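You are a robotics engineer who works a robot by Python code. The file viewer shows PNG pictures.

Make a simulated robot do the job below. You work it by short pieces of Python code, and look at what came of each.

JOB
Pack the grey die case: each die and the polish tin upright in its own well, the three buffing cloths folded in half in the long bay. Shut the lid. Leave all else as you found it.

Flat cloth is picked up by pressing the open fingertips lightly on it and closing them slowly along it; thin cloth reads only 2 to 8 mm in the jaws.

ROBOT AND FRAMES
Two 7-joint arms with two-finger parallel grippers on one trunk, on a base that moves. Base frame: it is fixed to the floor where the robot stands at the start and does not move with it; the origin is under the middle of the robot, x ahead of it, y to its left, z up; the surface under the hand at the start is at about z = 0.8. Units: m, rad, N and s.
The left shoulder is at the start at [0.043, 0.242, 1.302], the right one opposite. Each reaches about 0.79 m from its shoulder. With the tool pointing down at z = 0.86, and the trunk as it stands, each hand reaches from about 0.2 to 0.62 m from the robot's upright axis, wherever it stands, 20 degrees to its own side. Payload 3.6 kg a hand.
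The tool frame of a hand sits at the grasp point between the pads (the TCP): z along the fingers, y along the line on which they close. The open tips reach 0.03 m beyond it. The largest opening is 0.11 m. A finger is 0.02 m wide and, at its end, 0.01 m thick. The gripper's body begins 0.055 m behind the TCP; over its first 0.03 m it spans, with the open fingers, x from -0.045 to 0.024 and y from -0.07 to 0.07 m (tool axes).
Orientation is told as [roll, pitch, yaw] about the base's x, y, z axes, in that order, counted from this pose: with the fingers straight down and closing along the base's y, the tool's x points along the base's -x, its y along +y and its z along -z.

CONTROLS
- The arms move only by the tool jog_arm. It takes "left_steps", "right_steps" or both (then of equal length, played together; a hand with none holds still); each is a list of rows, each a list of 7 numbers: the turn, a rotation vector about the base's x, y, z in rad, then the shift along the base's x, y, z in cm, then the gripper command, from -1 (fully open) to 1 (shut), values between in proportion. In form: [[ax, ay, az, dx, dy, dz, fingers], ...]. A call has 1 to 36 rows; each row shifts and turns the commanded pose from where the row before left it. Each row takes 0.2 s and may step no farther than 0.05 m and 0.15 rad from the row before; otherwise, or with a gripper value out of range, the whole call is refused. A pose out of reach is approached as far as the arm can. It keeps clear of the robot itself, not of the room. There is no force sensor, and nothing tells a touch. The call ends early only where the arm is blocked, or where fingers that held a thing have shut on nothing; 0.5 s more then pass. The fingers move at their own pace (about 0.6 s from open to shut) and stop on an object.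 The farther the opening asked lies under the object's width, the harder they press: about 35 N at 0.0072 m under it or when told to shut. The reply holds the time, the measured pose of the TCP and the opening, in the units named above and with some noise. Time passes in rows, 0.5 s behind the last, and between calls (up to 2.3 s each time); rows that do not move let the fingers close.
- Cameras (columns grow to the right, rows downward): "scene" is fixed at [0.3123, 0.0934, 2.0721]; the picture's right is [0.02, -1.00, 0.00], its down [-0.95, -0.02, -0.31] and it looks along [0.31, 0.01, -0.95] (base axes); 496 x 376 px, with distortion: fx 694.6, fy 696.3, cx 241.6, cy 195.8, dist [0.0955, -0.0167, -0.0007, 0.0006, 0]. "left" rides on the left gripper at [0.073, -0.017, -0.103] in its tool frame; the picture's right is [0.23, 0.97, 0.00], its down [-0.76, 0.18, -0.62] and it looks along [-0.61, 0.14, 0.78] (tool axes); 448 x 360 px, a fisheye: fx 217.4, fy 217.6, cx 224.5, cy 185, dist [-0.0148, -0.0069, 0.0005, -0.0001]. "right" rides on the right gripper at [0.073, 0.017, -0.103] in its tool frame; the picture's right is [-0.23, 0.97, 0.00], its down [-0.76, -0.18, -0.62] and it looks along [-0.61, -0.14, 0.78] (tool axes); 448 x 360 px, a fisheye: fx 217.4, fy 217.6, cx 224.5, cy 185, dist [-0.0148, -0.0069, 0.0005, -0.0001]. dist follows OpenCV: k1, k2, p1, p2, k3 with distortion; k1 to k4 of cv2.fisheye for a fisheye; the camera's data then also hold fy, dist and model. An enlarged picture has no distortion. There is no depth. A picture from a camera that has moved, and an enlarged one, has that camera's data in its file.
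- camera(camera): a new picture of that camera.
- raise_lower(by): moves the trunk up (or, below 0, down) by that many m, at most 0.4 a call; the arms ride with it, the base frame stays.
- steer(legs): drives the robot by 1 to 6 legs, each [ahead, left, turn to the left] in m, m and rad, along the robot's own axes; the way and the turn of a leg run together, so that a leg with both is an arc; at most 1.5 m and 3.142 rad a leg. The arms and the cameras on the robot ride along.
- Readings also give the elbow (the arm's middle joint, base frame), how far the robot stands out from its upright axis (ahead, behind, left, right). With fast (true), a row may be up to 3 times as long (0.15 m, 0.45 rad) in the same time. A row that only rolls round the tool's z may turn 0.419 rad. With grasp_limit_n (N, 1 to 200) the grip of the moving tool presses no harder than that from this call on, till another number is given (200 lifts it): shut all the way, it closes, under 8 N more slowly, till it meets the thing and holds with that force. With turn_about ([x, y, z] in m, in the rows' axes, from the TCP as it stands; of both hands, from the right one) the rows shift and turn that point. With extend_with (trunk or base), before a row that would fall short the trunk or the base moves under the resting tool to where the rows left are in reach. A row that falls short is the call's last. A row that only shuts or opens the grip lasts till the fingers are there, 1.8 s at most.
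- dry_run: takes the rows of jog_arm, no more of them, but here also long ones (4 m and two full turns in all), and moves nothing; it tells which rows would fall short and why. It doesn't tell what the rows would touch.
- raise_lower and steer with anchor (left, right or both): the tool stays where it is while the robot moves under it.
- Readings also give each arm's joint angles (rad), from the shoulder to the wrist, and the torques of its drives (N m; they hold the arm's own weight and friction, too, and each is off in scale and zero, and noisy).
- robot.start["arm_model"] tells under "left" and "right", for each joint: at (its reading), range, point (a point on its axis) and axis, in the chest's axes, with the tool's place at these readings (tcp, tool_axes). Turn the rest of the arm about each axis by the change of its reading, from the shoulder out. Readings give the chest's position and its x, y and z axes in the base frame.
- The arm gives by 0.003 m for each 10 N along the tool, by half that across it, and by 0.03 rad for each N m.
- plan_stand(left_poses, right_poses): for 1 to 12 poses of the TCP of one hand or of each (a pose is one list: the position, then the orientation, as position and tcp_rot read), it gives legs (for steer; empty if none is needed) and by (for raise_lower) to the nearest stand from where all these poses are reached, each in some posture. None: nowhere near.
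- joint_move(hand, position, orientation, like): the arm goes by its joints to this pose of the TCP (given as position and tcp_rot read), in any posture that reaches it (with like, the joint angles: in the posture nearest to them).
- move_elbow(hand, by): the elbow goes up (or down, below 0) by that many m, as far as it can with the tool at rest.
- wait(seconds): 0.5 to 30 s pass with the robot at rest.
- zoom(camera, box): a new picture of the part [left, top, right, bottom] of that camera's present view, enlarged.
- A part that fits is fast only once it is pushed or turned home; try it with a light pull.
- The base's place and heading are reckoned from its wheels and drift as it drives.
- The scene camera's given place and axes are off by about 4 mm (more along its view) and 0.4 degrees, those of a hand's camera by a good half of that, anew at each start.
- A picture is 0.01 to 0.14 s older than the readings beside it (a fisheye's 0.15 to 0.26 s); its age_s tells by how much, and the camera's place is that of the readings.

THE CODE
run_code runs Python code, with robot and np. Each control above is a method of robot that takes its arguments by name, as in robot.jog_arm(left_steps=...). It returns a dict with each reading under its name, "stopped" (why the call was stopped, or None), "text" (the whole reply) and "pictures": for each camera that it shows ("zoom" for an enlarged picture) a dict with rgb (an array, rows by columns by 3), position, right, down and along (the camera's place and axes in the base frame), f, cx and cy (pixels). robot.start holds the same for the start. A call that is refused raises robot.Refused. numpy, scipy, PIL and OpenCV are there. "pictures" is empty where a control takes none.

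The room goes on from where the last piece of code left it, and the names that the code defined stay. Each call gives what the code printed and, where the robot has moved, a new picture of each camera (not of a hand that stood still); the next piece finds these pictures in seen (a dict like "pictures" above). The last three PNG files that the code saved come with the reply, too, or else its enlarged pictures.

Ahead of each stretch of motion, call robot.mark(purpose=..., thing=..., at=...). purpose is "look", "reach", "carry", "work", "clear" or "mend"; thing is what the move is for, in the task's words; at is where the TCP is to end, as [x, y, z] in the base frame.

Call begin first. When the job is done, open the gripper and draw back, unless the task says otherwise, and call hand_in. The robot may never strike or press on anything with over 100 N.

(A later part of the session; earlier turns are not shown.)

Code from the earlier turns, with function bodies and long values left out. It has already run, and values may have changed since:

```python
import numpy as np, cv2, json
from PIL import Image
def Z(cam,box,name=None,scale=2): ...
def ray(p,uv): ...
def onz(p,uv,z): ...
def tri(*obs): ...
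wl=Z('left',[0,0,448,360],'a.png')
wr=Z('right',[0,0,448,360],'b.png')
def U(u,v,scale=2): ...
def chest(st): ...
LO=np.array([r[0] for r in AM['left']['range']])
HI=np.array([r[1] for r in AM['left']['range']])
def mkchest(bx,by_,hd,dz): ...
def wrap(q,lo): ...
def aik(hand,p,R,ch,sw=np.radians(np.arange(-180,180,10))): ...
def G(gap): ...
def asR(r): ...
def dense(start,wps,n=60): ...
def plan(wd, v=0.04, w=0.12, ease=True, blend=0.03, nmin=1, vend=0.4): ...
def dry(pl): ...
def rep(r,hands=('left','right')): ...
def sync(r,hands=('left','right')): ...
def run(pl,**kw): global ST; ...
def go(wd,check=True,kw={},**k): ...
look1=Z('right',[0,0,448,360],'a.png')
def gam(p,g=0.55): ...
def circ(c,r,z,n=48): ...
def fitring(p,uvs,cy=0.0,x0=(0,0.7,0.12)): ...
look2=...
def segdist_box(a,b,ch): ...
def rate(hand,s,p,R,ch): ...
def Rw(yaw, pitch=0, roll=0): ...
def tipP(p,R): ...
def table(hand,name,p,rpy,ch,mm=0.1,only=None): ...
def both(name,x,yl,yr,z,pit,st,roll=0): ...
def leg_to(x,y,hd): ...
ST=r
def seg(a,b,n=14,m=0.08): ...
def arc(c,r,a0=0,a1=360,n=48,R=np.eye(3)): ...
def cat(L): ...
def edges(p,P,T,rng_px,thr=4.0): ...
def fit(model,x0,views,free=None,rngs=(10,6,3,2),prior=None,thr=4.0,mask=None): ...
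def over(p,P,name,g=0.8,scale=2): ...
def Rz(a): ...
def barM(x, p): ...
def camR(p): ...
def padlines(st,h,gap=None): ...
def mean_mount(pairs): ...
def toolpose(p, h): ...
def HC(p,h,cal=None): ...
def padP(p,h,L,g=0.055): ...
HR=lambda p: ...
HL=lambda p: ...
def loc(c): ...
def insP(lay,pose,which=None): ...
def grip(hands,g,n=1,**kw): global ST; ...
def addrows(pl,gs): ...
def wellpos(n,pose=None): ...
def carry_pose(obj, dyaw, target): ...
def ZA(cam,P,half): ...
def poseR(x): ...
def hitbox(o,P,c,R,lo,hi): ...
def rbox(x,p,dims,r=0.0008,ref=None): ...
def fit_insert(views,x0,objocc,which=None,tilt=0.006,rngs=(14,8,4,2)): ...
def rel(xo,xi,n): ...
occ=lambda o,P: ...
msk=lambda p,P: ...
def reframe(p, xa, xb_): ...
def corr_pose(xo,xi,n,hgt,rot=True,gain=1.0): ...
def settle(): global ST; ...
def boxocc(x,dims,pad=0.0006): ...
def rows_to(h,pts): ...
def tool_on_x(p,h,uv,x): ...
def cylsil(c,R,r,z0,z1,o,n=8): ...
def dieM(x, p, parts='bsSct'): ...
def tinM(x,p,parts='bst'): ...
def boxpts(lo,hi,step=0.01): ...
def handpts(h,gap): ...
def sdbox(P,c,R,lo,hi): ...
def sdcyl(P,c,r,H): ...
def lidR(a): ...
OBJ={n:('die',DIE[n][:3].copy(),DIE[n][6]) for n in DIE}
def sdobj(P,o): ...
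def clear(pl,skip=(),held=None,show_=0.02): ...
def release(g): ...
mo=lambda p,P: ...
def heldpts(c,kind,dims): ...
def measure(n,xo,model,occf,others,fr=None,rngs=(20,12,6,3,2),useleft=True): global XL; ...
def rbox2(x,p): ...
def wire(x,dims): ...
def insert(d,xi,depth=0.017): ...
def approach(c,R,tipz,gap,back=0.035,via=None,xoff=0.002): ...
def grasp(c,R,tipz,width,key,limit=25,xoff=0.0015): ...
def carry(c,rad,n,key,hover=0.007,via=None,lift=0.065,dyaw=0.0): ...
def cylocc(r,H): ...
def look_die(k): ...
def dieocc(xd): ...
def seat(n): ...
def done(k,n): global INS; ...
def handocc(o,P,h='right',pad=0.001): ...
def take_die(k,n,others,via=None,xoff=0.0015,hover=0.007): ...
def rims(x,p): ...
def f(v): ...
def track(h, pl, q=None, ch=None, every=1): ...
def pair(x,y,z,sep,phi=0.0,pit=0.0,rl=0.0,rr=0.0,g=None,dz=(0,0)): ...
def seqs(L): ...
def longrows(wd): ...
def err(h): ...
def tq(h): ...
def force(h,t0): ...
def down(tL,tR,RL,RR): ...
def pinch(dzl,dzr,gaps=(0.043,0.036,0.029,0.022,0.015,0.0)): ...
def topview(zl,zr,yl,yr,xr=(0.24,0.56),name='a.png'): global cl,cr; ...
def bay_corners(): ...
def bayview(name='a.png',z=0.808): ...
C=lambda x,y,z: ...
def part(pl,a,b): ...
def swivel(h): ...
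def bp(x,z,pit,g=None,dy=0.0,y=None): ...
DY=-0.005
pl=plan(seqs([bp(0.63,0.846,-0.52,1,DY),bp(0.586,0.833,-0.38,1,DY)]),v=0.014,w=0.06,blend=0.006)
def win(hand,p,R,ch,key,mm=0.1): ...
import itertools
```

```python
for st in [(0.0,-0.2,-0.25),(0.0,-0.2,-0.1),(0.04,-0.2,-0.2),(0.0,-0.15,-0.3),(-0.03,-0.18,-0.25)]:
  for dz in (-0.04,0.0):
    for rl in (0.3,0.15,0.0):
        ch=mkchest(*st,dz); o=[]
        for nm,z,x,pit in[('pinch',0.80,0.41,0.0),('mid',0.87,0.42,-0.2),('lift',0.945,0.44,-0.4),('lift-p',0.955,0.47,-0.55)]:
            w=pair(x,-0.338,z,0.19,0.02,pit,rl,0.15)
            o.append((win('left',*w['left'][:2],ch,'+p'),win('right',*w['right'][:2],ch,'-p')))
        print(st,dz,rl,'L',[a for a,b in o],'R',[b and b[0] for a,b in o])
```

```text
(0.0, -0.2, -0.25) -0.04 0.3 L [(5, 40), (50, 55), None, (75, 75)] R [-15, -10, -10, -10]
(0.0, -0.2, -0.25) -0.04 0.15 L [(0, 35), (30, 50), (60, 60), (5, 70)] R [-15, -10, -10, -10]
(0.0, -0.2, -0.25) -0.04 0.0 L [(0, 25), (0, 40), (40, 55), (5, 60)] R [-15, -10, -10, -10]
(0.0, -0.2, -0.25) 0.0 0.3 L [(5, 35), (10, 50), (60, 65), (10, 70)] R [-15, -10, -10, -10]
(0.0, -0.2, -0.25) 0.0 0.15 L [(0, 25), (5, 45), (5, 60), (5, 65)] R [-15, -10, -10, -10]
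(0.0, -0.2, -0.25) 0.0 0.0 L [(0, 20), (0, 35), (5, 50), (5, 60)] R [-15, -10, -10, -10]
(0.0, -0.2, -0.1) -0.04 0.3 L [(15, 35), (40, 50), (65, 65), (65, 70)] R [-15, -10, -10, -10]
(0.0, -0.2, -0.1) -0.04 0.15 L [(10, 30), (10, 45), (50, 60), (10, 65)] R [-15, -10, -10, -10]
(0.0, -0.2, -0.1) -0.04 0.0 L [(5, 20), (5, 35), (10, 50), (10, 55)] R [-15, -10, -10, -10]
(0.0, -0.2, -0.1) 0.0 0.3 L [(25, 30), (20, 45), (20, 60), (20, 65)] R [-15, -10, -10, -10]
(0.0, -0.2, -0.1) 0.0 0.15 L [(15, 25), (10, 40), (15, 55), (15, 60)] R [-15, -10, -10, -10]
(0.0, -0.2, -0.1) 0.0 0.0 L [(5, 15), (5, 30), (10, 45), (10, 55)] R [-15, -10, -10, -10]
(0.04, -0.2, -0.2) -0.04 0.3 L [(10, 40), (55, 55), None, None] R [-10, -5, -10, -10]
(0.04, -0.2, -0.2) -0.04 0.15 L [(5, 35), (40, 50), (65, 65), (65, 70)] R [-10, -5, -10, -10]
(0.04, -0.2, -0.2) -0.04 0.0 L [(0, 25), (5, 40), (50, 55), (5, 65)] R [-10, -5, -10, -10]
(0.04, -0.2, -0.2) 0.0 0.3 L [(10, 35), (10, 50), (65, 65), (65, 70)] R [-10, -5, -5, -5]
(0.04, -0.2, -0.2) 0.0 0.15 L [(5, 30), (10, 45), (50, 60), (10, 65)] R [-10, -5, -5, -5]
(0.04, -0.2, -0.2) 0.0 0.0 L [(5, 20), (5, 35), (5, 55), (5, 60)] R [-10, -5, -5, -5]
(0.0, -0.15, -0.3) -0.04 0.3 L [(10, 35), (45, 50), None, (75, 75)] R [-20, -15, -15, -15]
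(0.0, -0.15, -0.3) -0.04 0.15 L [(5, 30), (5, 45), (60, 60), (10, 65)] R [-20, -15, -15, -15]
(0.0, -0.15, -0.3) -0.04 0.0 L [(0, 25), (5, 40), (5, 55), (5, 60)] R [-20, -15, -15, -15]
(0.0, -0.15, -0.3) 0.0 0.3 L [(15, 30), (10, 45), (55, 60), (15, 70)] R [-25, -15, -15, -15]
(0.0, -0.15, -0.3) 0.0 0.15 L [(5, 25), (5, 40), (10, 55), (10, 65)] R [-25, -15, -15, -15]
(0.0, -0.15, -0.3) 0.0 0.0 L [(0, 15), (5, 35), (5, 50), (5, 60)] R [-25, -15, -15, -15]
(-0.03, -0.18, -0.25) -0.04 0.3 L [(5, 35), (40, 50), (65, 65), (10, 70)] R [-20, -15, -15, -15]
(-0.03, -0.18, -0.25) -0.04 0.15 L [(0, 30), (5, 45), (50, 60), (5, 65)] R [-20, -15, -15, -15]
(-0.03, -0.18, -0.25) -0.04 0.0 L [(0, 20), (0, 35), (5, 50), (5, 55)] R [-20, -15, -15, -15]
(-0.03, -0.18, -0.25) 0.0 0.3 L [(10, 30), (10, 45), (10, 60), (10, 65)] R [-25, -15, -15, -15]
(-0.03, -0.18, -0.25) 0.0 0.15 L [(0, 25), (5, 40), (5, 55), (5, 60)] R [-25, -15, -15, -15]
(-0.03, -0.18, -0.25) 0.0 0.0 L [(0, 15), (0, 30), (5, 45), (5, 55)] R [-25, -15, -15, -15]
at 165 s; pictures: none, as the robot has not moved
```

```python
pics={k:v for k,v in globals().items() if isinstance(v,dict) and 'rgb' in v}
for k,v in pics.items(): print(k,v['rgb'].shape,np.round(v['position'],2),np.round(v['along'],2),round(float(v['f'])))
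print(OBJ.keys())
P0=robot.start['pictures']
Image.fromarray(np.hstack([cv2.resize(gam(P0[k]['rgb']) if False else P0[k]['rgb'],None,fx=2,fy=2) for k in('left','right')])).save('a.png')
Image.fromarray(cv2.resize(P0['scene']['rgb'],None,fx=2,fy=2)).save('b.png')
import glob; print(glob.glob('*.png'))
```

```text
v (448, 448, 3) [0.61 0.33 0.93] [ 0.56 -0.33 -0.76] 441
c (448, 448, 3) [0.61 0.03 0.96] [ 0.45  0.74 -0.5 ] 581
zr1 (448, 448, 3) [ 0.39 -0.15  1.18] [ 0.6  -0.14 -0.78] 576
zr2 (448, 448, 3) [ 0.39 -0.15  1.18] [ 0.6  -0.14 -0.78] 104
zr3 (448, 448, 3) [ 0.39 -0.15  1.18] [ 0.6  -0.14 -0.78] 194
wl (448, 448, 3) [0.44 0.24 1.14] [ 0.6   0.14 -0.79] 104
wr (448, 448, 3) [ 0.39 -0.15  1.18] [ 0.6  -0.14 -0.78] 104
sA (375, 496, 3) [0.31 0.09 2.07] [ 0.31  0.01 -0.95] 2156
rA (448, 448, 3) [ 0.39 -0.15  1.18] [ 0.6  -0.14 -0.78] 564
lA (448, 448, 3) [0.44 0.24 1.14] [ 0.6   0.14 -0.79] 166
s (375, 496, 3) [0.31 0.09 2.07] [ 0.3   0.   -0.95] 1727
sB (375, 496, 3) [0.31 0.09 2.07] [ 0.31  0.01 -0.95] 2160
sC (375, 496, 3) [0.31 0.09 2.07] [ 0.31  0.01 -0.95] 3465
sD (375, 496, 3) [0.31 0.09 2.07] [ 0.31  0.01 -0.95] 1572
look1 (448, 448, 3) [ 0.26 -0.28  1.18] [ 0.21  0.14 -0.97] 104
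look1raw (360, 448, 3) [ 0.26 -0.28  1.18] [ 0.21  0.14 -0.97] 217
lk2 (448, 448, 3) [ 0.26 -0.28  1.18] [ 0.21  0.14 -0.97] 311
sE (375, 496, 3) [0.31 0.09 2.07] [ 0.31  0.01 -0.95] 3465
look2 (448, 448, 3) [ 0.15 -0.34  1.13] [ 0.22  0.06 -0.97] 104
lk3 (448, 448, 3) [ 0.15 -0.34  1.13] [ 0.22  0.06 -0.97] 346
v1 (448, 448, 3) [ 0.24 -0.32  1.14] [ 0.79 -0.22 -0.57] 651
v1b (448, 448, 3) [ 0.24 -0.32  1.14] [ 0.79 -0.22 -0.57] 178
sE0 (375, 496, 3) [0.31 0.09 2.07] [ 0.31  0.01 -0.95] 3465
sF0 (375, 496, 3) [0.31 0.09 2.07] [ 0.31  0.01 -0.95] 700
v2 (448, 448, 3) [ 0.43 -0.35  1.14] [ 0.82 -0.01 -0.57] 510
v2w (448, 448, 3) [ 0.43 -0.35  1.14] [ 0.82 -0.01 -0.57] 234
v3 (448, 448, 3) [ 0.43 -0.35  1.1 ] [ 0.82 -0.01 -0.57] 871
l3 (448, 448, 3) [0.48 0.24 1.1 ] [ 0.55  0.29 -0.79] 232
v4 (448, 448, 3) [ 0.46 -0.38  0.96] [ 0.82 -0.02 -0.57] 581
fa (448, 448, 3) [ 0.46 -0.38  0.96] [ 0.82 -0.02 -0.57] 988
fb (448, 448, 3) [ 0.46 -0.38  0.96] [ 0.82 -0.02 -0.57] 877
sI (375, 496, 3) [0.31 0.09 2.07] [ 0.31  0.01 -0.95] 3079
v5 (448, 448, 3) [ 0.48 -0.37  0.92] [ 0.83 -0.01 -0.56] 510
h1 (448, 448, 3) [ 0.6  -0.06  0.96] [ 0.82 -0.11 -0.56] 429
hl (448, 448, 3) [0.48 0.24 1.1 ] [ 0.54  0.29 -0.79] 241
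hA (448, 448, 3) [ 0.6  -0.06  0.93] [ 0.83 -0.12 -0.55] 555
hB (448, 448, 3) [ 0.6  -0.06  0.95] [ 0.83 -0.12 -0.55] 1003
hC (448, 448, 3) [ 0.6  -0.06  0.95] [ 0.83 -0.12 -0.55] 241
hD (448, 448, 3) [ 0.6  -0.06  0.95] [ 0.83 -0.12 -0.55] 586
hl2 (448, 448, 3) [0.48 0.24 1.1 ] [ 0.56  0.29 -0.78] 220
sH (375, 496, 3) [0.31 0.09 2.07] [ 0.3   0.   -0.95] 3450
l9 (448, 448, 3) [0.48 0.24 1.1 ] [ 0.54  0.29 -0.79] 204
V2 (448, 448, 3) [ 0.43 -0.35  1.13] [ 0.83 -0.01 -0.56] 510
vo (448, 448, 3) [0.5  0.05 0.97] [ 0.76 -0.12 -0.64] 1058
hlw (448, 448, 3) [0.48 0.24 1.1 ] [ 0.54  0.29 -0.79] 220
vb (448, 448, 3) [0.5  0.05 0.97] [ 0.76 -0.12 -0.64] 1028
vc (448, 448, 3) [0.5  0.05 0.97] [ 0.76 -0.12 -0.64] 828
la (448, 448, 3) [0.48 0.24 1.1 ] [ 0.55  0.29 -0.79] 942
lb (448, 448, 3) [0.48 0.24 1.1 ] [ 0.55  0.29 -0.79] 999
cl (448, 448, 3) [0.51 0.33 0.96] [ 0.49 -0.34 -0.8 ] 379
cr (448, 448, 3) [0.54 0.03 0.93] [ 0.36  0.73 -0.58] 379
sI2 (375, 496, 3) [0.31 0.09 2.07] [ 0.3   0.   -0.95] 3079
sb_ (375, 496, 3) [0.31 0.09 2.07] [ 0.3   0.   -0.95] 1727
sc_ (375, 496, 3) [0.31 0.09 2.07] [ 0.3   0.   -0.95] 4323
s_ (375, 496, 3) [0.31 0.09 2.07] [ 0.3   0.   -0.95] 1727
dict_keys(['lb', 'sb', 'tin', 'd4', 'd2', 'd3', 'd1'])
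['a.png', 'c.png', 'b.png']
at 165 s; pictures: a.png, b.png
```

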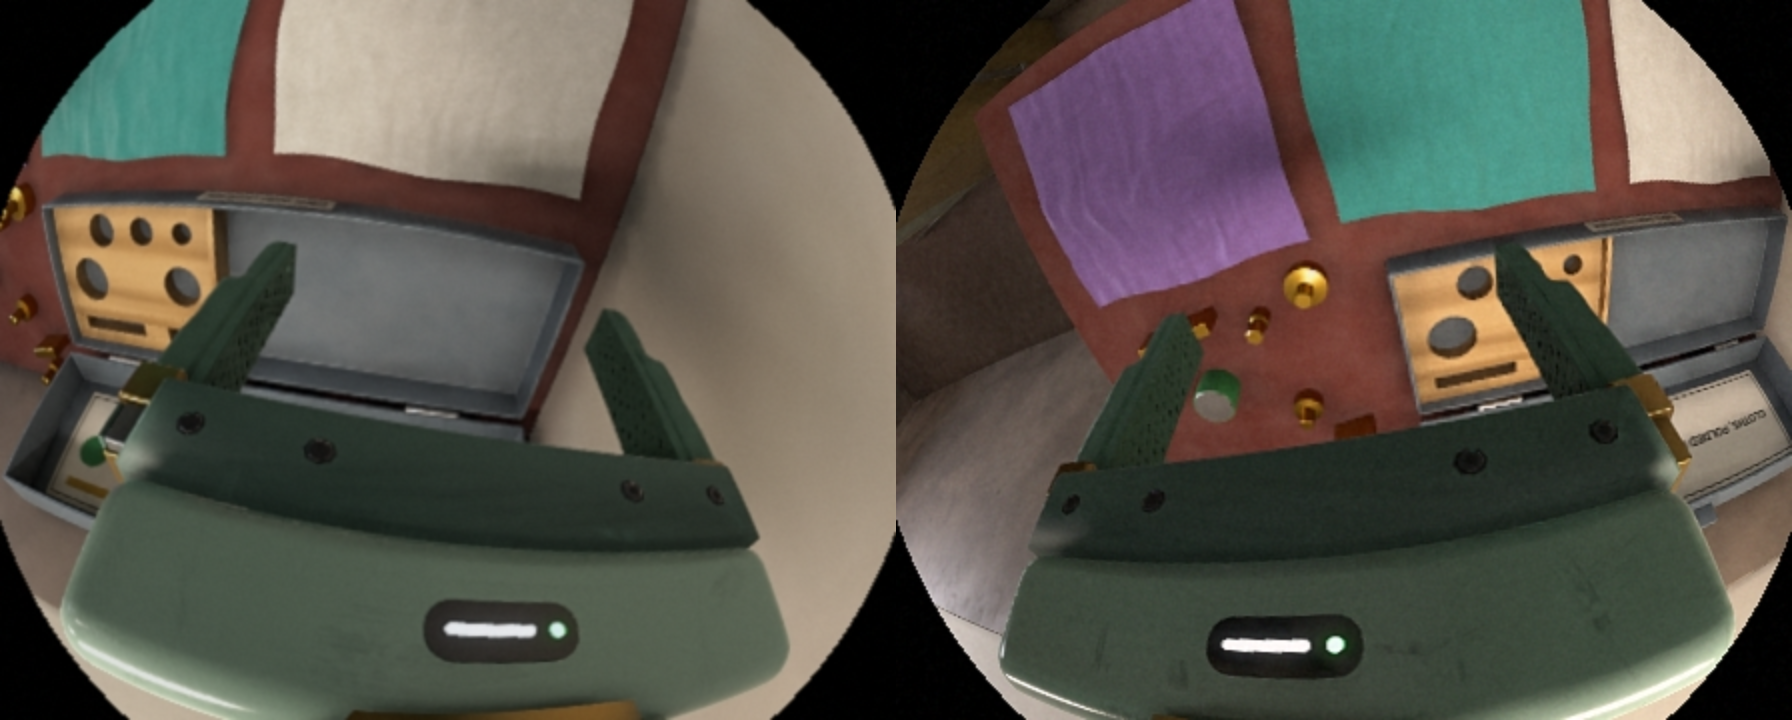

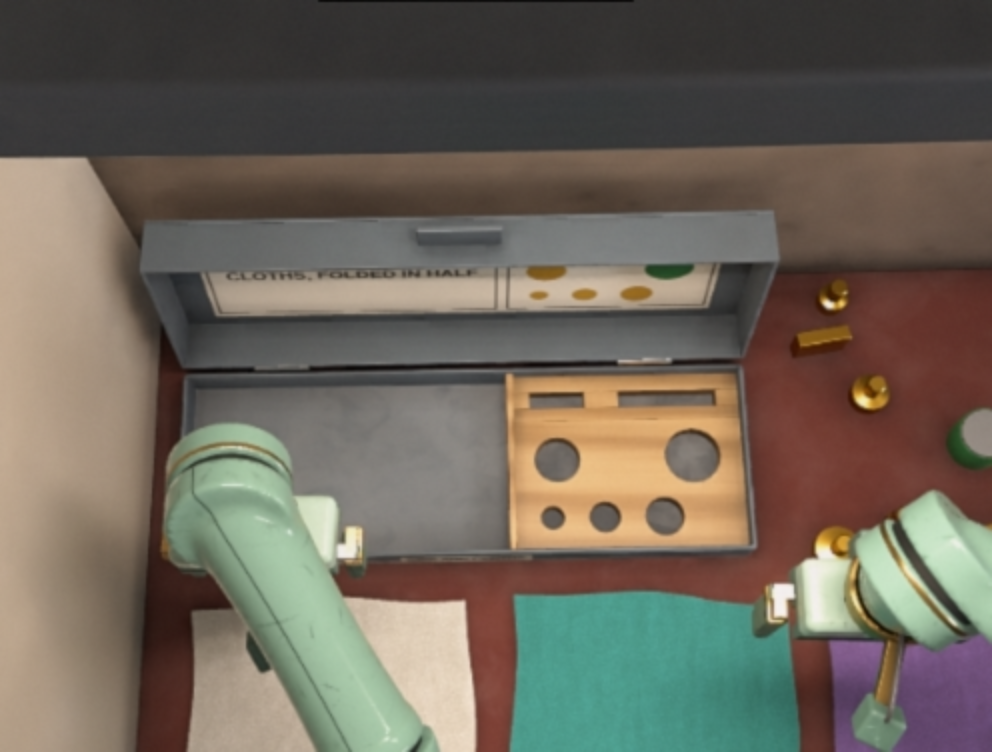

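```python
def gm(a,g=0.55): return (255*(a/255.)**g).astype(np.uint8)
Image.fromarray(np.hstack([cv2.resize(gm(p['rgb']),None,fx=2,fy=2,interpolation=cv2.INTER_CUBIC) for p in(look1,look2)])).save('a.png')
Image.fromarray(np.hstack([cv2.resize(gm(p['rgb']),None,fx=2,fy=2,interpolation=cv2.INTER_CUBIC) for p in(wr,wl)])).save('b.png')
```

```text
at 165 s; pictures: a.png, b.png
```

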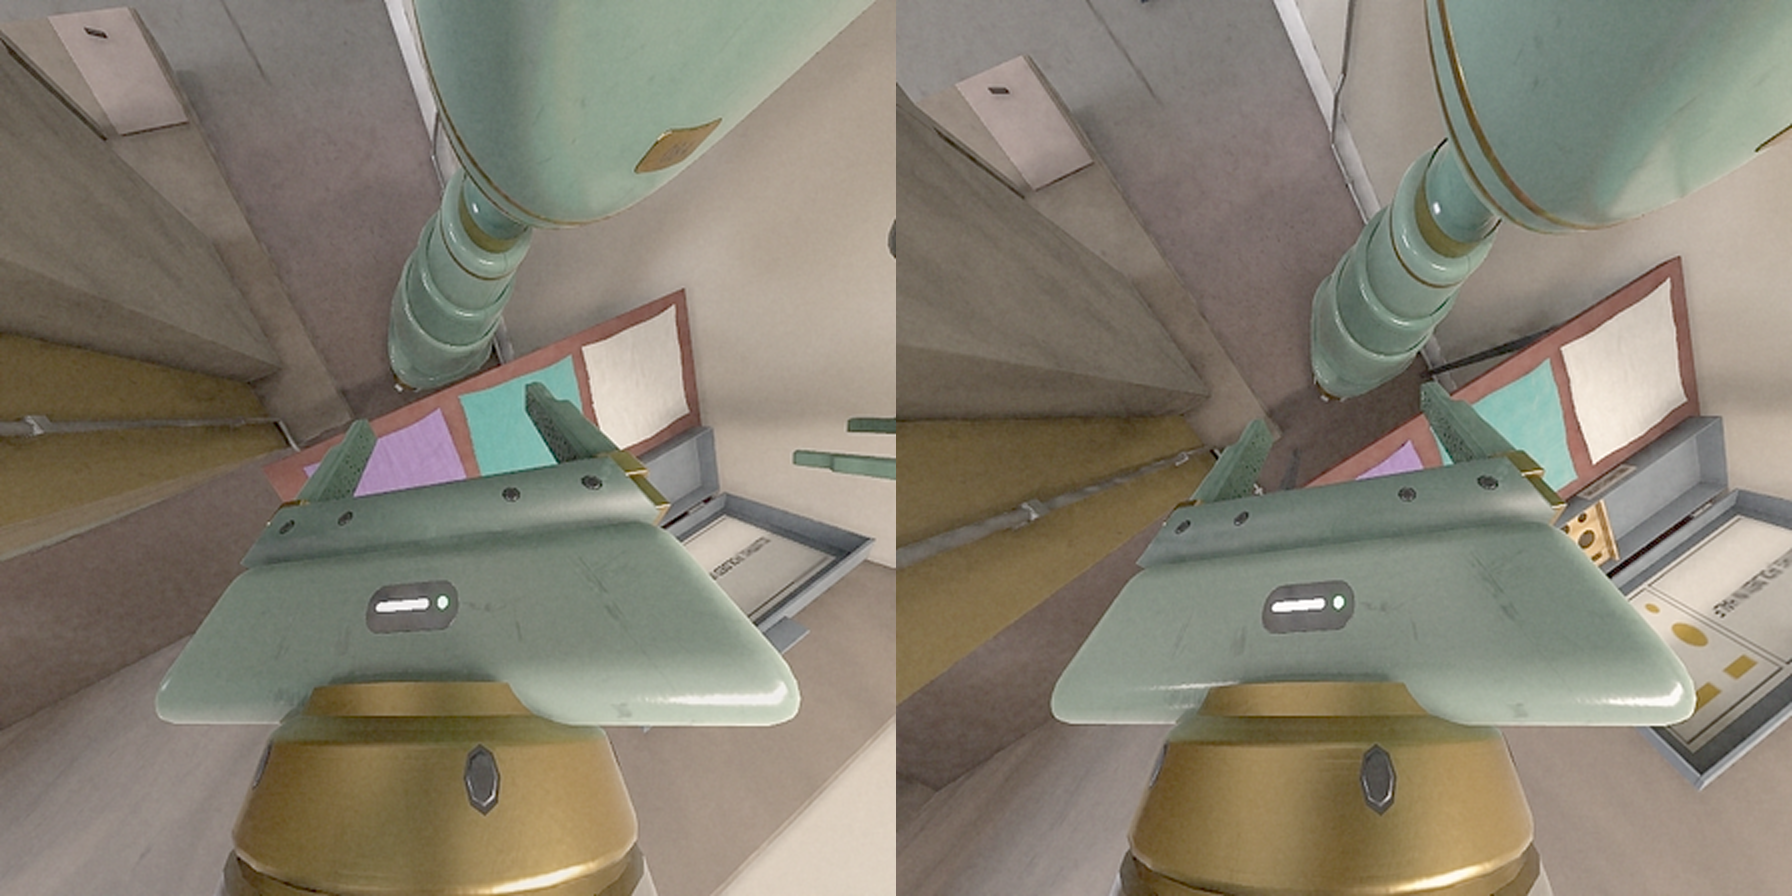

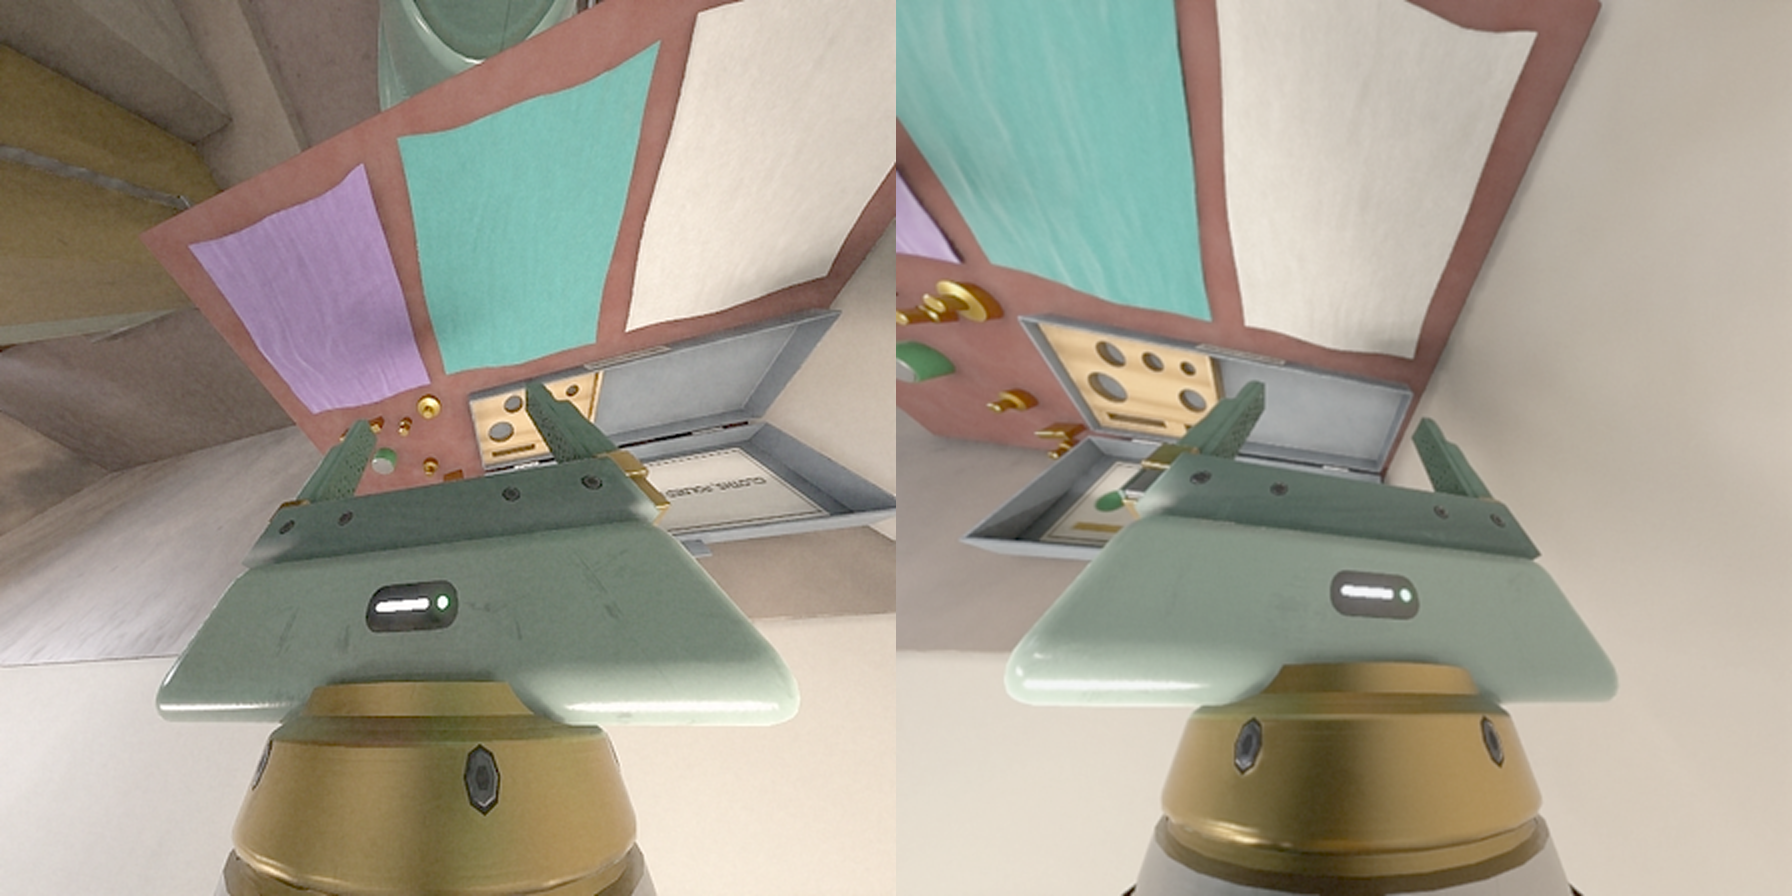

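```python
def T2(a,b): 
    return tri([(look1,U(*a)),(look2,U(b[0]-896,b[1]))])
for n,a,b in[('cab corner',(281,372),(1210,393)),('cab corner2',(250,383),(1182,414)),('box c',(188,123),(1094,164)),('box c2',(121,134),(1034,191)),('pipe',(37,425),(1030,512))]:
    try: print(n,T2(a,b))
    except Exception as e: print(n,e)
for n,p,uvs in[('l1',look1,[(281,372),(250,383),(200,128),(352,420),(105,140),(0,255),(0,22)]),('l2',look2,[(314,393),(286,414),(205,170),(372,415),(135,195),(0,322),(0,88)])]:
    for uv in uvs: print(n,uv,np.round(onz(p,U(*uv),0.0),3),np.round(onz(p,U(*uv),0.1),3),np.round(ray(p,U(*uv))/np.linalg.norm(ray(p,U(*uv))),2))
```

```text
cab corner setting an array element with a sequence. The requested array has an inhomogeneous shape after 1 dimensions. The detected shape was (2,) + inhomogeneous part.
cab corner2 setting an array element with a sequence. The requested array has an inhomogeneous shape after 1 dimensions. The detected shape was (2,) + inhomogeneous part.
box c setting an array element with a sequence. The requested array has an inhomogeneous shape after 1 dimensions. The detected shape was (2,) + inhomogeneous part.
box c2 setting an array element with a sequence. The requested array has an inhomogeneous shape after 1 dimensions. The detected shape was (2,) + inhomogeneous part.
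pipe setting an array element with a sequence. The requested array has an inhomogeneous shape after 1 dimensions. The detected shape was (2,) + inhomogeneous part.
l1 (281, 372) [-0.144 -0.74   0.   ] [-0.11  -0.701  0.1  ] [-0.3  -0.34 -0.89]
l1 (250, 383) [-0.141 -0.884  0.   ] [-0.107 -0.833  0.1  ] [-0.29 -0.43 -0.85]
l1 (200, 128) [-1.071 -0.586  0.   ] [-0.958 -0.561  0.1  ] [-0.74 -0.17 -0.66]
l1 (352, 420) [ 0.177 -0.539  0.   ] [ 0.184 -0.517  0.1  ] [-0.07 -0.21 -0.98]
l1 (105, 140) [-1.08  -0.911  0.   ] [-0.967 -0.858  0.1  ] [-0.71 -0.33 -0.62]
l1 (0, 255) [-0.807 -1.417  0.   ] [-0.717 -1.321  0.1  ] [-0.55 -0.58 -0.61]
l1 (0, 22) [-1.418 -1.014  0.   ] [-1.276 -0.952  0.1  ] [-0.77 -0.33 -0.54]
l2 (314, 393) [-0.156 -0.709  0.   ] [-0.129 -0.676  0.1  ] [-0.25 -0.3  -0.92]
l2 (286, 414) [-0.131 -0.873  0.   ] [-0.106 -0.826  0.1  ] [-0.22 -0.42 -0.88]
l2 (205, 170) [-1.046 -0.585  0.   ] [-0.94  -0.563  0.1  ] [-0.72 -0.15 -0.68]
l2 (372, 415) [ 0.059 -0.528  0.   ] [ 0.067 -0.512  0.1  ] [-0.08 -0.16 -0.98]
l2 (135, 195) [-1.059 -0.858  0.   ] [-0.952 -0.812  0.1  ] [-0.7  -0.3  -0.65]
l2 (0, 322) [-0.879 -1.538  0.   ] [-0.788 -1.432  0.1  ] [-0.53 -0.62 -0.58]
l2 (0, 88) [-1.439 -1.017  0.   ] [-1.298 -0.957  0.1  ] [-0.77 -0.33 -0.55]
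at 165 s; pictures: none, as the robot has not moved
```

```python
STAND=(0.0,-0.16,-0.30)
def rel(w,stand=None):
    stand=stand or STAND
    x0,y0,h0=ST['robot x, y, heading']; Rr=Rz(h0-stand[2])
    return {h:(Rr@(p-np.array([stand[0],stand[1],0]))+[x0,y0,0],Rr@R,g) for h,(p,R,g) in w.items()}
RLp=0.15; RRp=0.15
def pp(x,z,pit,g=None,y=-0.338,sep=0.19,phi=0.025): return pair(x,y,z,sep,phi,pit,RLp,RRp,g)
out=[bp(0.583,0.85,-0.38,G(0.016),DY),bp(0.567,0.885,-0.38,G(0.02),DY)]
pre=rel(pp(0.42,0.885,-0.2,G(0.045)))
print({h:np.round(pre[h][0],3) for h in pre})
def longrows(L):
    o={}
    for h in('left','right'): o.update(rows_to(h,[w[h] for w in L]))
    return o
for rl in(0.15,0.2):
    RLp=rl
    pre=rel(pp(0.42,0.885,-0.2,G(0.045)))
    L=out+[pre]+[rel(pp(x,z,p,1)) for x,z,p in[(0.412,0.84,-0.05),(0.41,0.795,0),(0.415,0.83,-0.05),(0.425,0.87,-0.2),(0.445,0.91,-0.38),(0.475,0.955,-0.55)]]
    print(rl,dry(longrows(L)))
RLp=0.15
```

```text
{'left': array([0.516, 0.045, 0.914]), 'right': array([ 0.621, -0.114,  0.914])}
0.15 every row is in reach
0.2 every row is in reach
at 165 s; pictures: scene
```

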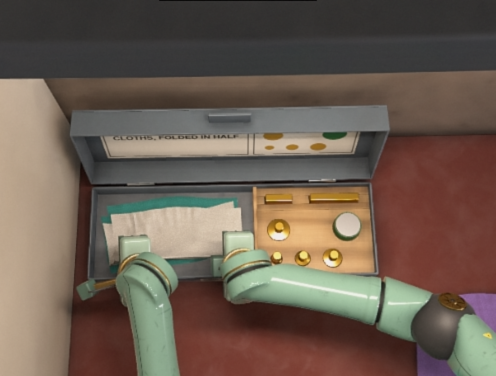

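```python
RLp=0.2
pre=rel(pp(0.42,0.885,-0.2,G(0.045)))
robot.mark(purpose='clear',thing='white buffing cloth',at=list(map(float,bp(0.567,0.885,-0.38)['left'][0])))
grip(['left','right'],G(0.017))
p1=plan(seqs([bp(0.583,0.852,-0.38,G(0.017),DY),bp(0.570,0.885,-0.38,G(0.02),DY)]),v=0.02,blend=0.005,vend=1.0)
clear(p1)
r=run(p1)
s=bayview('a.png')
```

```text
t 166.2 stopped None base [0.1207, -0.099, 0.258] chest [0.1515, -0.0914, 1.2639] out [0.57, 0.31, 0.34, 0.3]
  left [0.5724, 0.298, 0.8582] [0.398, 0.275, -1.419] gap 0.017 q [0.405, 0.058, -0.103, 1.541, 2.443, 1.733, 0.962] elb [0.225, 0.1931, 0.9752] | cmd err mm [ 0.1 -1.4 -1.4]
  right [0.5836, 0.1155, 0.859] [-0.386, -0.138, 1.665] gap 0.0173 q [0.946, -0.129, -1.299, 1.087, 0.892, -1.546, 0.265] elb [0.4429, -0.1939, 1.0692] | cmd err mm [ 0.1 -1.4 -1.5]
clearance mm (row): {'l/fing/case': (7.8, 0), 'r/fing/case': (12.4, 0)}
t 167.6 stopped None base [0.1207, -0.0991, 0.258] chest [0.1516, -0.0914, 1.264] out [0.56, 0.31, 0.35, 0.3]
  left [0.5565, 0.2977, 0.9103] [0.4, 0.277, -1.419] gap 0.0202 q [0.407, 0.127, -0.147, 1.733, 2.381, 1.998, 0.853] elb [0.2199, 0.2131, 0.9769] | cmd err mm [ 0.2 -1.1 -1.3]
  right [0.5684, 0.1151, 0.9112] [-0.386, -0.14, 1.667] gap 0.0204 q [0.972, -0.098, -1.257, 1.285, 1.004, -1.78, 0.396] elb [0.4528, -0.202, 1.0749] | cmd err mm [ 0.9 -1.2 -1.3]
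at 168 s; pictures: scene, right, left, a.png
```

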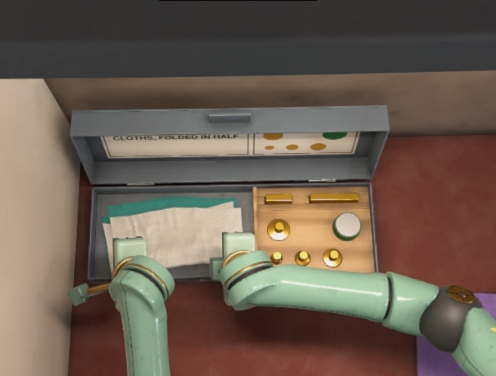

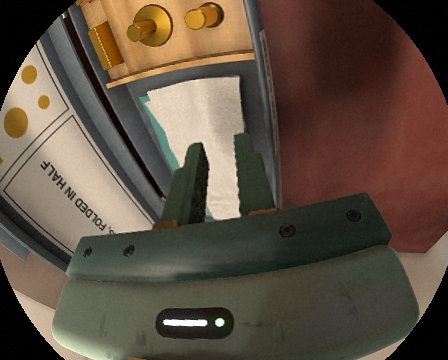

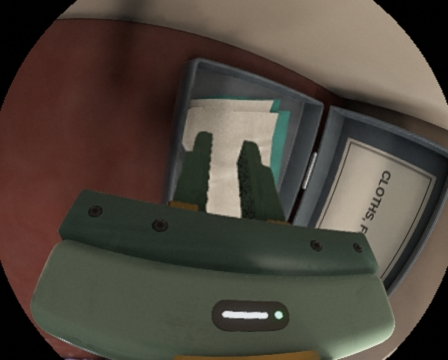

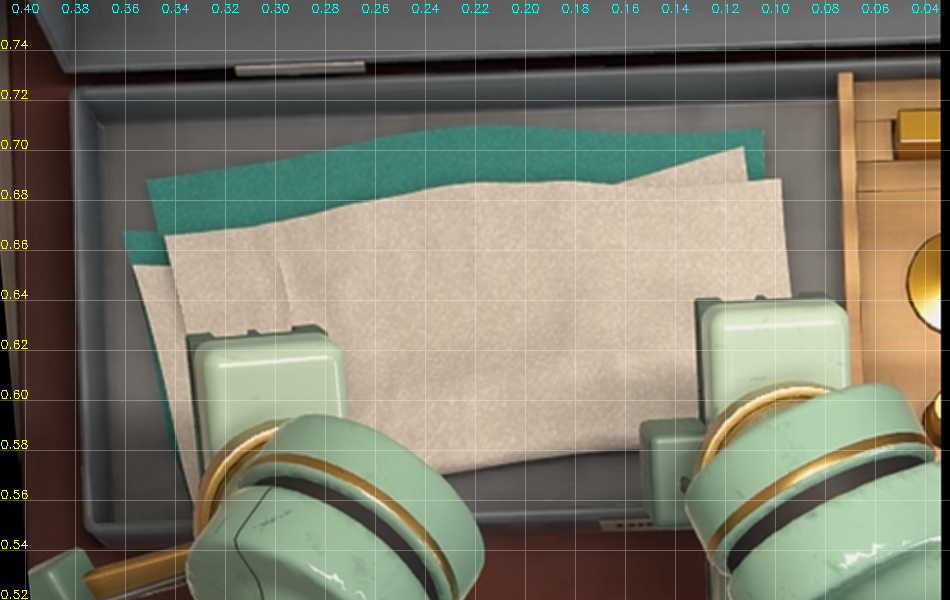

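```python
settle()
cl=HL(Z('left',[150,70,270,170],'a.png',2)); cr=HR(Z('right',[170,60,300,240],'b.png',2))
```

```text
at 168 s; pictures: scene, a.png, b.png
```

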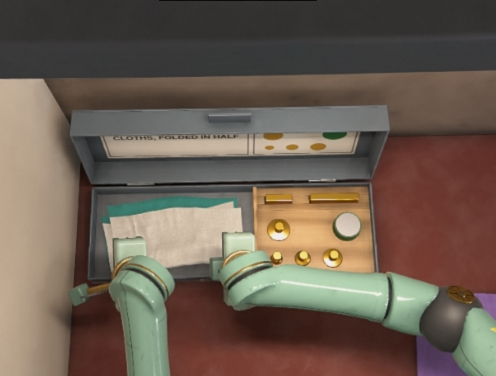

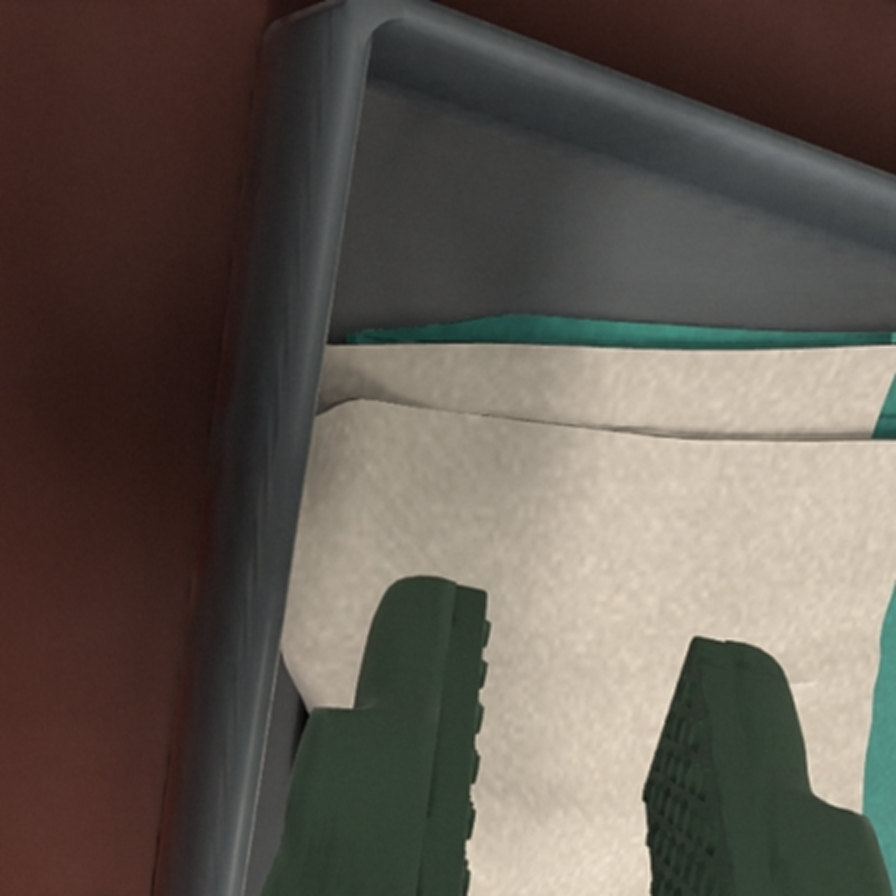

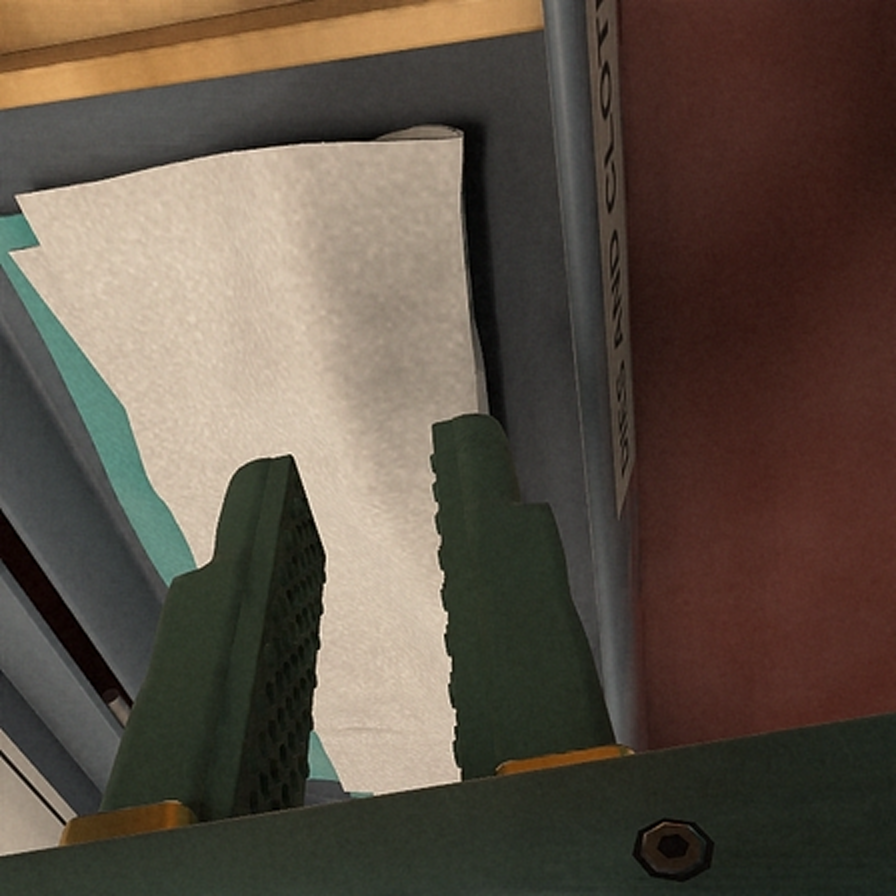

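```python
pre=rel(pp(0.42,0.89,-0.2,G(0.045)))
pl=plan(seqs([pre]),v=0.04,w=0.1)
print(len(pl['left']['rows']),dry(pl)); clear(pl,show_=0.04)
print([(np.round(e,3),ok) for q,ok,e in track('left',pl)][-1],[(np.round(e,3),ok) for q,ok,e in track('right',pl)][-1])
print(leg_to(*STAND))
robot.mark(purpose='reach',thing='purple buffing cloth',at=list(map(float,pp(0.42,0.89,-0.2)['left'][0])))
r=run(pl)
s=bayview('a.png')
```

```text
8 left hand would fall short: row 7, 8 (row 7: the arm would meet the robot's body; short by 0.016 m and 0.035 rad; the last pose is in reach with the trunk moved by -0.2 m; with extend_with the robot looks for a place from which the rows are in reach)
clearance mm (row): {'l/body/wall': (38.1, 0), 'r/fing/d2': (33.3, 3), 'r/fing/d3': (35.3, 5), 'r/fing/d1': (34.2, 2)}
(array([0.251, 0.073, 0.994]), True) (array([ 0.476, -0.417,  1.092]), True)
[-0.12095560211767356, -0.06435270007440448, -0.558]
t 170.2 stopped None base [0.1207, -0.099, 0.258] chest [0.1517, -0.0917, 1.2634] out [0.53, 0.31, 0.3, 0.46]
  left [0.5227, 0.0724, 0.9163] [0.23, 0.204, -1.007] gap 0.0434 q [0.456, -0.183, -0.571, 1.658, 1.562, 2.854, 1.019] elb [0.2551, 0.111, 0.987] | cmd err mm [ 5.4 28.9 -2.5]
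  right [0.6177, -0.1017, 0.9178] [-0.211, -0.143, 2.154] gap 0.0442 q [0.927, 0.572, -1.087, 1.717, 1.491, -1.71, -0.394] elb [0.477, -0.4081, 1.0869] | cmd err mm [-3.4 12.2 -1.3]
time_s: 170.2
left_position: [0.5227, 0.0724, 0.9163]
left_tcp_rot: [0.23, 0.204, -1.007]
left_finger_gap: 0.0434
left_joint angles: [0.456, -0.183, -0.571, 1.658, 1.562, 2.854, 1.019]
left_joint torques: [9.47, -3.19, 0.47, 5.76, -0.25, -0.38, 0.13]
left_elbow: [0.2551, 0.111, 0.987]
left hand out of reach, approached as far as the arm can: row 7 (row 7: the arm would meet the robot's body; short by 0.016 m and 0.035 rad)
right_position: [0.6177, -0.1017, 0.9178]
right_tcp_rot: [-0.211, -0.143, 2.154]
right_finger_gap: 0.0442
right_joint angles: [0.927, 0.572, -1.087, 1.717, 1.491, -1.71, -0.
at 170 s; pictures: scene, right, left, a.png
```

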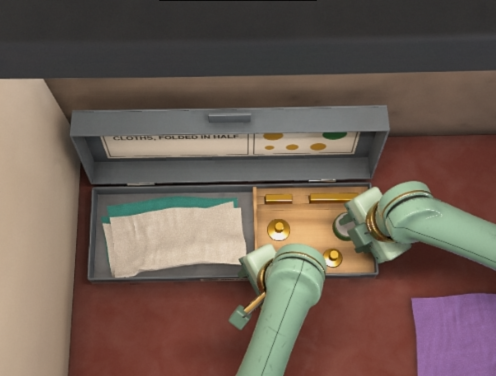

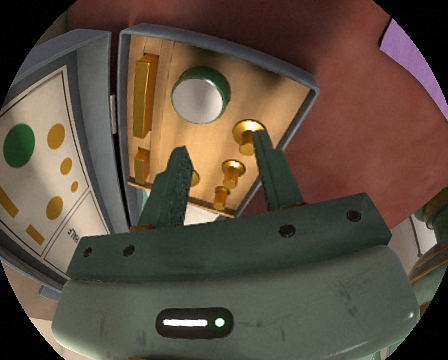

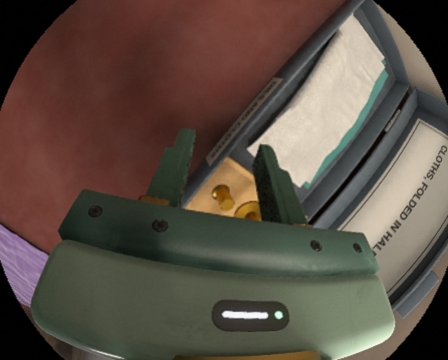

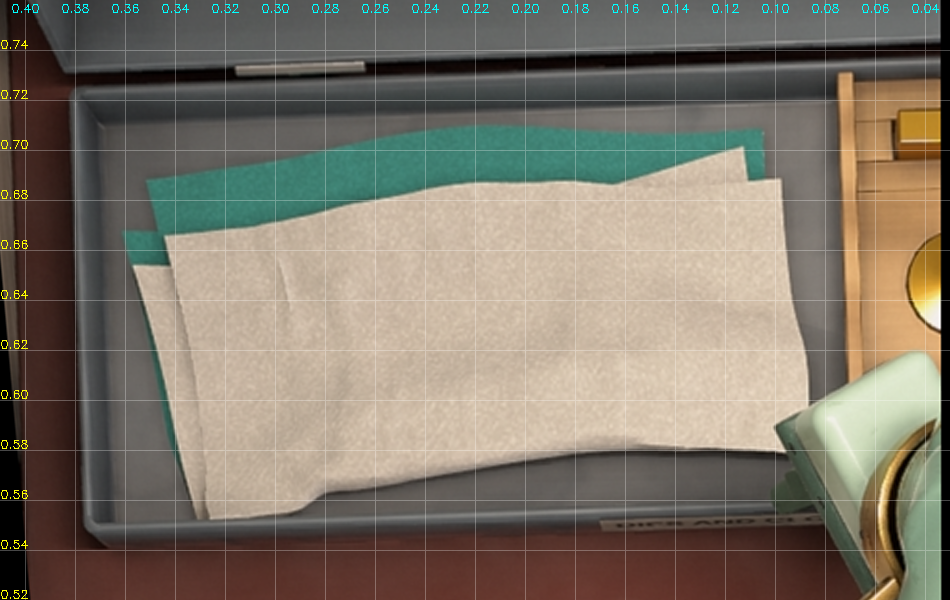

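```python
def relc(w,chn):
    c0,C0=chest(ST); c1,C1=chn; Rr=C0@C1.T
    return {h:(Rr@(p-c1)+c0,Rr@R,g) for h,(p,R,g) in w.items()}
print(chest(ST)[0],mkchest(0.1207,-0.099,0.258,-0.04)[0])
for st,dz,rl in [((0.0,-0.16,-0.3),-0.04,0.2),((0.0,-0.16,-0.3),-0.04,0.1),((0.0,-0.16,-0.3),0.0,0.2),((0.0,-0.16,-0.3),0.0,0.15),((-0.04,-0.16,-0.25),-0.04,0.2),((-0.04,-0.16,-0.25),-0.04,0.15),((-0.06,-0.17,-0.22),-0.04,0.2),((-0.06,-0.17,-0.22),-0.04,0.15),((-0.03,-0.17,-0.22),0.0,0.2)]:
    RLp=rl; ch=mkchest(*st,dz)
    L=[relc(pp(x,z,p,0),ch) for x,z,p in[(0.412,0.83,-0.03),(0.41,0.795,0),(0.415,0.83,-0.05),(0.425,0.87,-0.2),(0.445,0.91,-0.38),(0.475,0.955,-0.55)]]
    pl=plan(seqs(L),v=0.02,w=0.1,blend=0.0)
    t=dry(pl)
    mq=[]
    for w in L[1:]:
        o=[s for s in aik('left',w['left'][0],w['left'][1],chest(ST),np.radians(np.arange(-20,90,3))) if s['q'][5]>0 and s['q'][4]>0 and s['q'][0]>-0.6 and rate('left',s,w['left'][0],w['left'][1],chest(ST))[0]>0]
        mq.append(round(max([s['m'] for s in o]),2) if o else None)
    print(st,dz,rl,len(pl['left']['rows']),mq,t[:130])
```

```text
[ 0.1517 -0.0917  1.2634] [ 0.1542 -0.0902  1.2627]
(0.0, -0.16, -0.3) -0.04 0.2 15 [0.34, 0.31, 0.26, 0.24, 0.2] every row is in reach
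(0.0, -0.16, -0.3) -0.04 0.1 15 [0.35, 0.38, 0.32, 0.28, 0.28] every row is in reach
(0.0, -0.16, -0.3) 0.0 0.2 17 [0.28, 0.34, 0.41, 0.36, 0.33] every row is in reach
(0.0, -0.16, -0.3) 0.0 0.15 17 [0.29, 0.35, 0.42, 0.41, 0.37] every row is in reach
(-0.04, -0.16, -0.25) -0.04 0.2 15 [0.26, 0.32, 0.36, 0.33, 0.33] every row is in reach
(-0.04, -0.16, -0.25) -0.04 0.15 15 [0.27, 0.33, 0.38, 0.36, 0.35] every row is in reach
(-0.06, -0.17, -0.22) -0.04 0.2 16 [0.23, 0.28, 0.35, 0.39, 0.38] every row is in reach
(-0.06, -0.17, -0.22) -0.04 0.15 16 [0.25, 0.29, 0.36, 0.41, 0.43] every row is in reach
(-0.03, -0.17, -0.22) 0.0 0.2 18 [0.2, 0.26, 0.33, 0.39, 0.44] every row is in reach
at 170 s; pictures: scene
```

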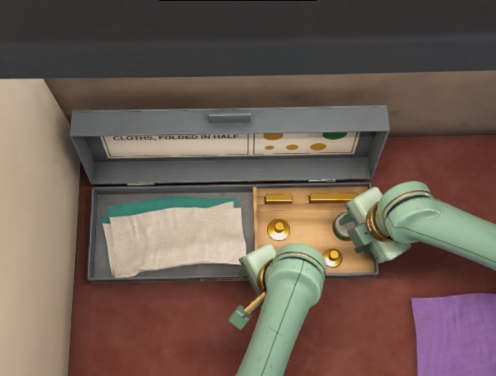

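```python
for n,a,b in[('cab corner',(281,372),(1210,393)),('cab corner2',(250,383),(1182,414)),('pipe clip',(37,425),(1030,512)),('pipe foot',(283,425),(1213,455))]:
    print(n,tri((look1,U(*a)),(look2,U(b[0]-896,b[1]))))
for uv in[(0,165),(190,205),(0,350),(190,308),(0,420),(105,470)]:
    print(uv,np.round(onz(wr,U(*uv),0.0),2),np.round(ray(wr,U(*uv)),2))
```

```text
cab corner (array([-0.1181, -0.687 ,  0.1048]), array([0.0155, 0.0155]))
cab corner2 (array([-0.0995, -0.818 ,  0.1233]), array([0.0031, 0.0031]))
pipe clip (array([ 0.082 , -0.7806,  0.7582]), array([0.0004, 0.0004]))
pipe foot (array([ 0.1106, -0.7747,  0.1724]), array([0.0098, 0.0098]))
(0, 165) [-0.27 -1.61  0.  ] [-0.33 -0.73 -0.59]
(190, 205) [-0.05 -1.05  0.  ] [-0.29 -0.58 -0.76]
(0, 350) [ 0.13 -2.54 -0.  ] [-0.1  -0.89 -0.44]
(190, 308) [ 0.21 -1.37  0.  ] [-0.11 -0.71 -0.69]
(0, 420) [ 0.42 -3.2   0.  ] [ 0.01 -0.93 -0.36]
(105, 470) [ 0.92 -3.08  0.  ] [ 0.16 -0.92 -0.37]
at 170 s; pictures: none, as the robot has not moved
```

```python
STAND=(-0.035,-0.16,-0.26); RLp=0.2
BAYST=(0.1207,-0.099,0.258)
lg=leg_to(*STAND); print(lg)
robot.mark(purpose='reach',thing='purple buffing cloth',at=[0.39,-0.21,0.916])
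r=robot.steer(legs=[lg]); ST=r; sync(r); rep(r,['left','right'])
print(r['stopped'])
settle()
topview(0.80,0.80,-0.25,-0.43,xr=(0.24,0.56))
```

```text
[-0.15739270622202897, -0.061844789116665695, -0.518]
t 172.2 stopped None base [-0.0358, -0.1613, -0.264] chest [-0.0026, -0.1674, 1.2635] out [0.54, 0.32, 0.3, 0.46]
  left [0.4009, -0.2097, 0.9159] [0.231, 0.206, -1.531] gap 0.0434 q [0.456, -0.182, -0.571, 1.66, 1.564, 2.854, 1.018] elb [0.1871, -0.0431, 0.987] | cmd err mm [0. 0. 0.]
  right [0.3963, -0.4084, 0.9173] [-0.209, -0.142, 1.63] gap 0.0442 q [0.927, 0.571, -1.087, 1.717, 1.489, -1.71, -0.394] elb [0.121, -0.6039, 1.087] | cmd err mm [0. 0. 0.]
None
at 173 s; pictures: scene, right, left, a.png
```

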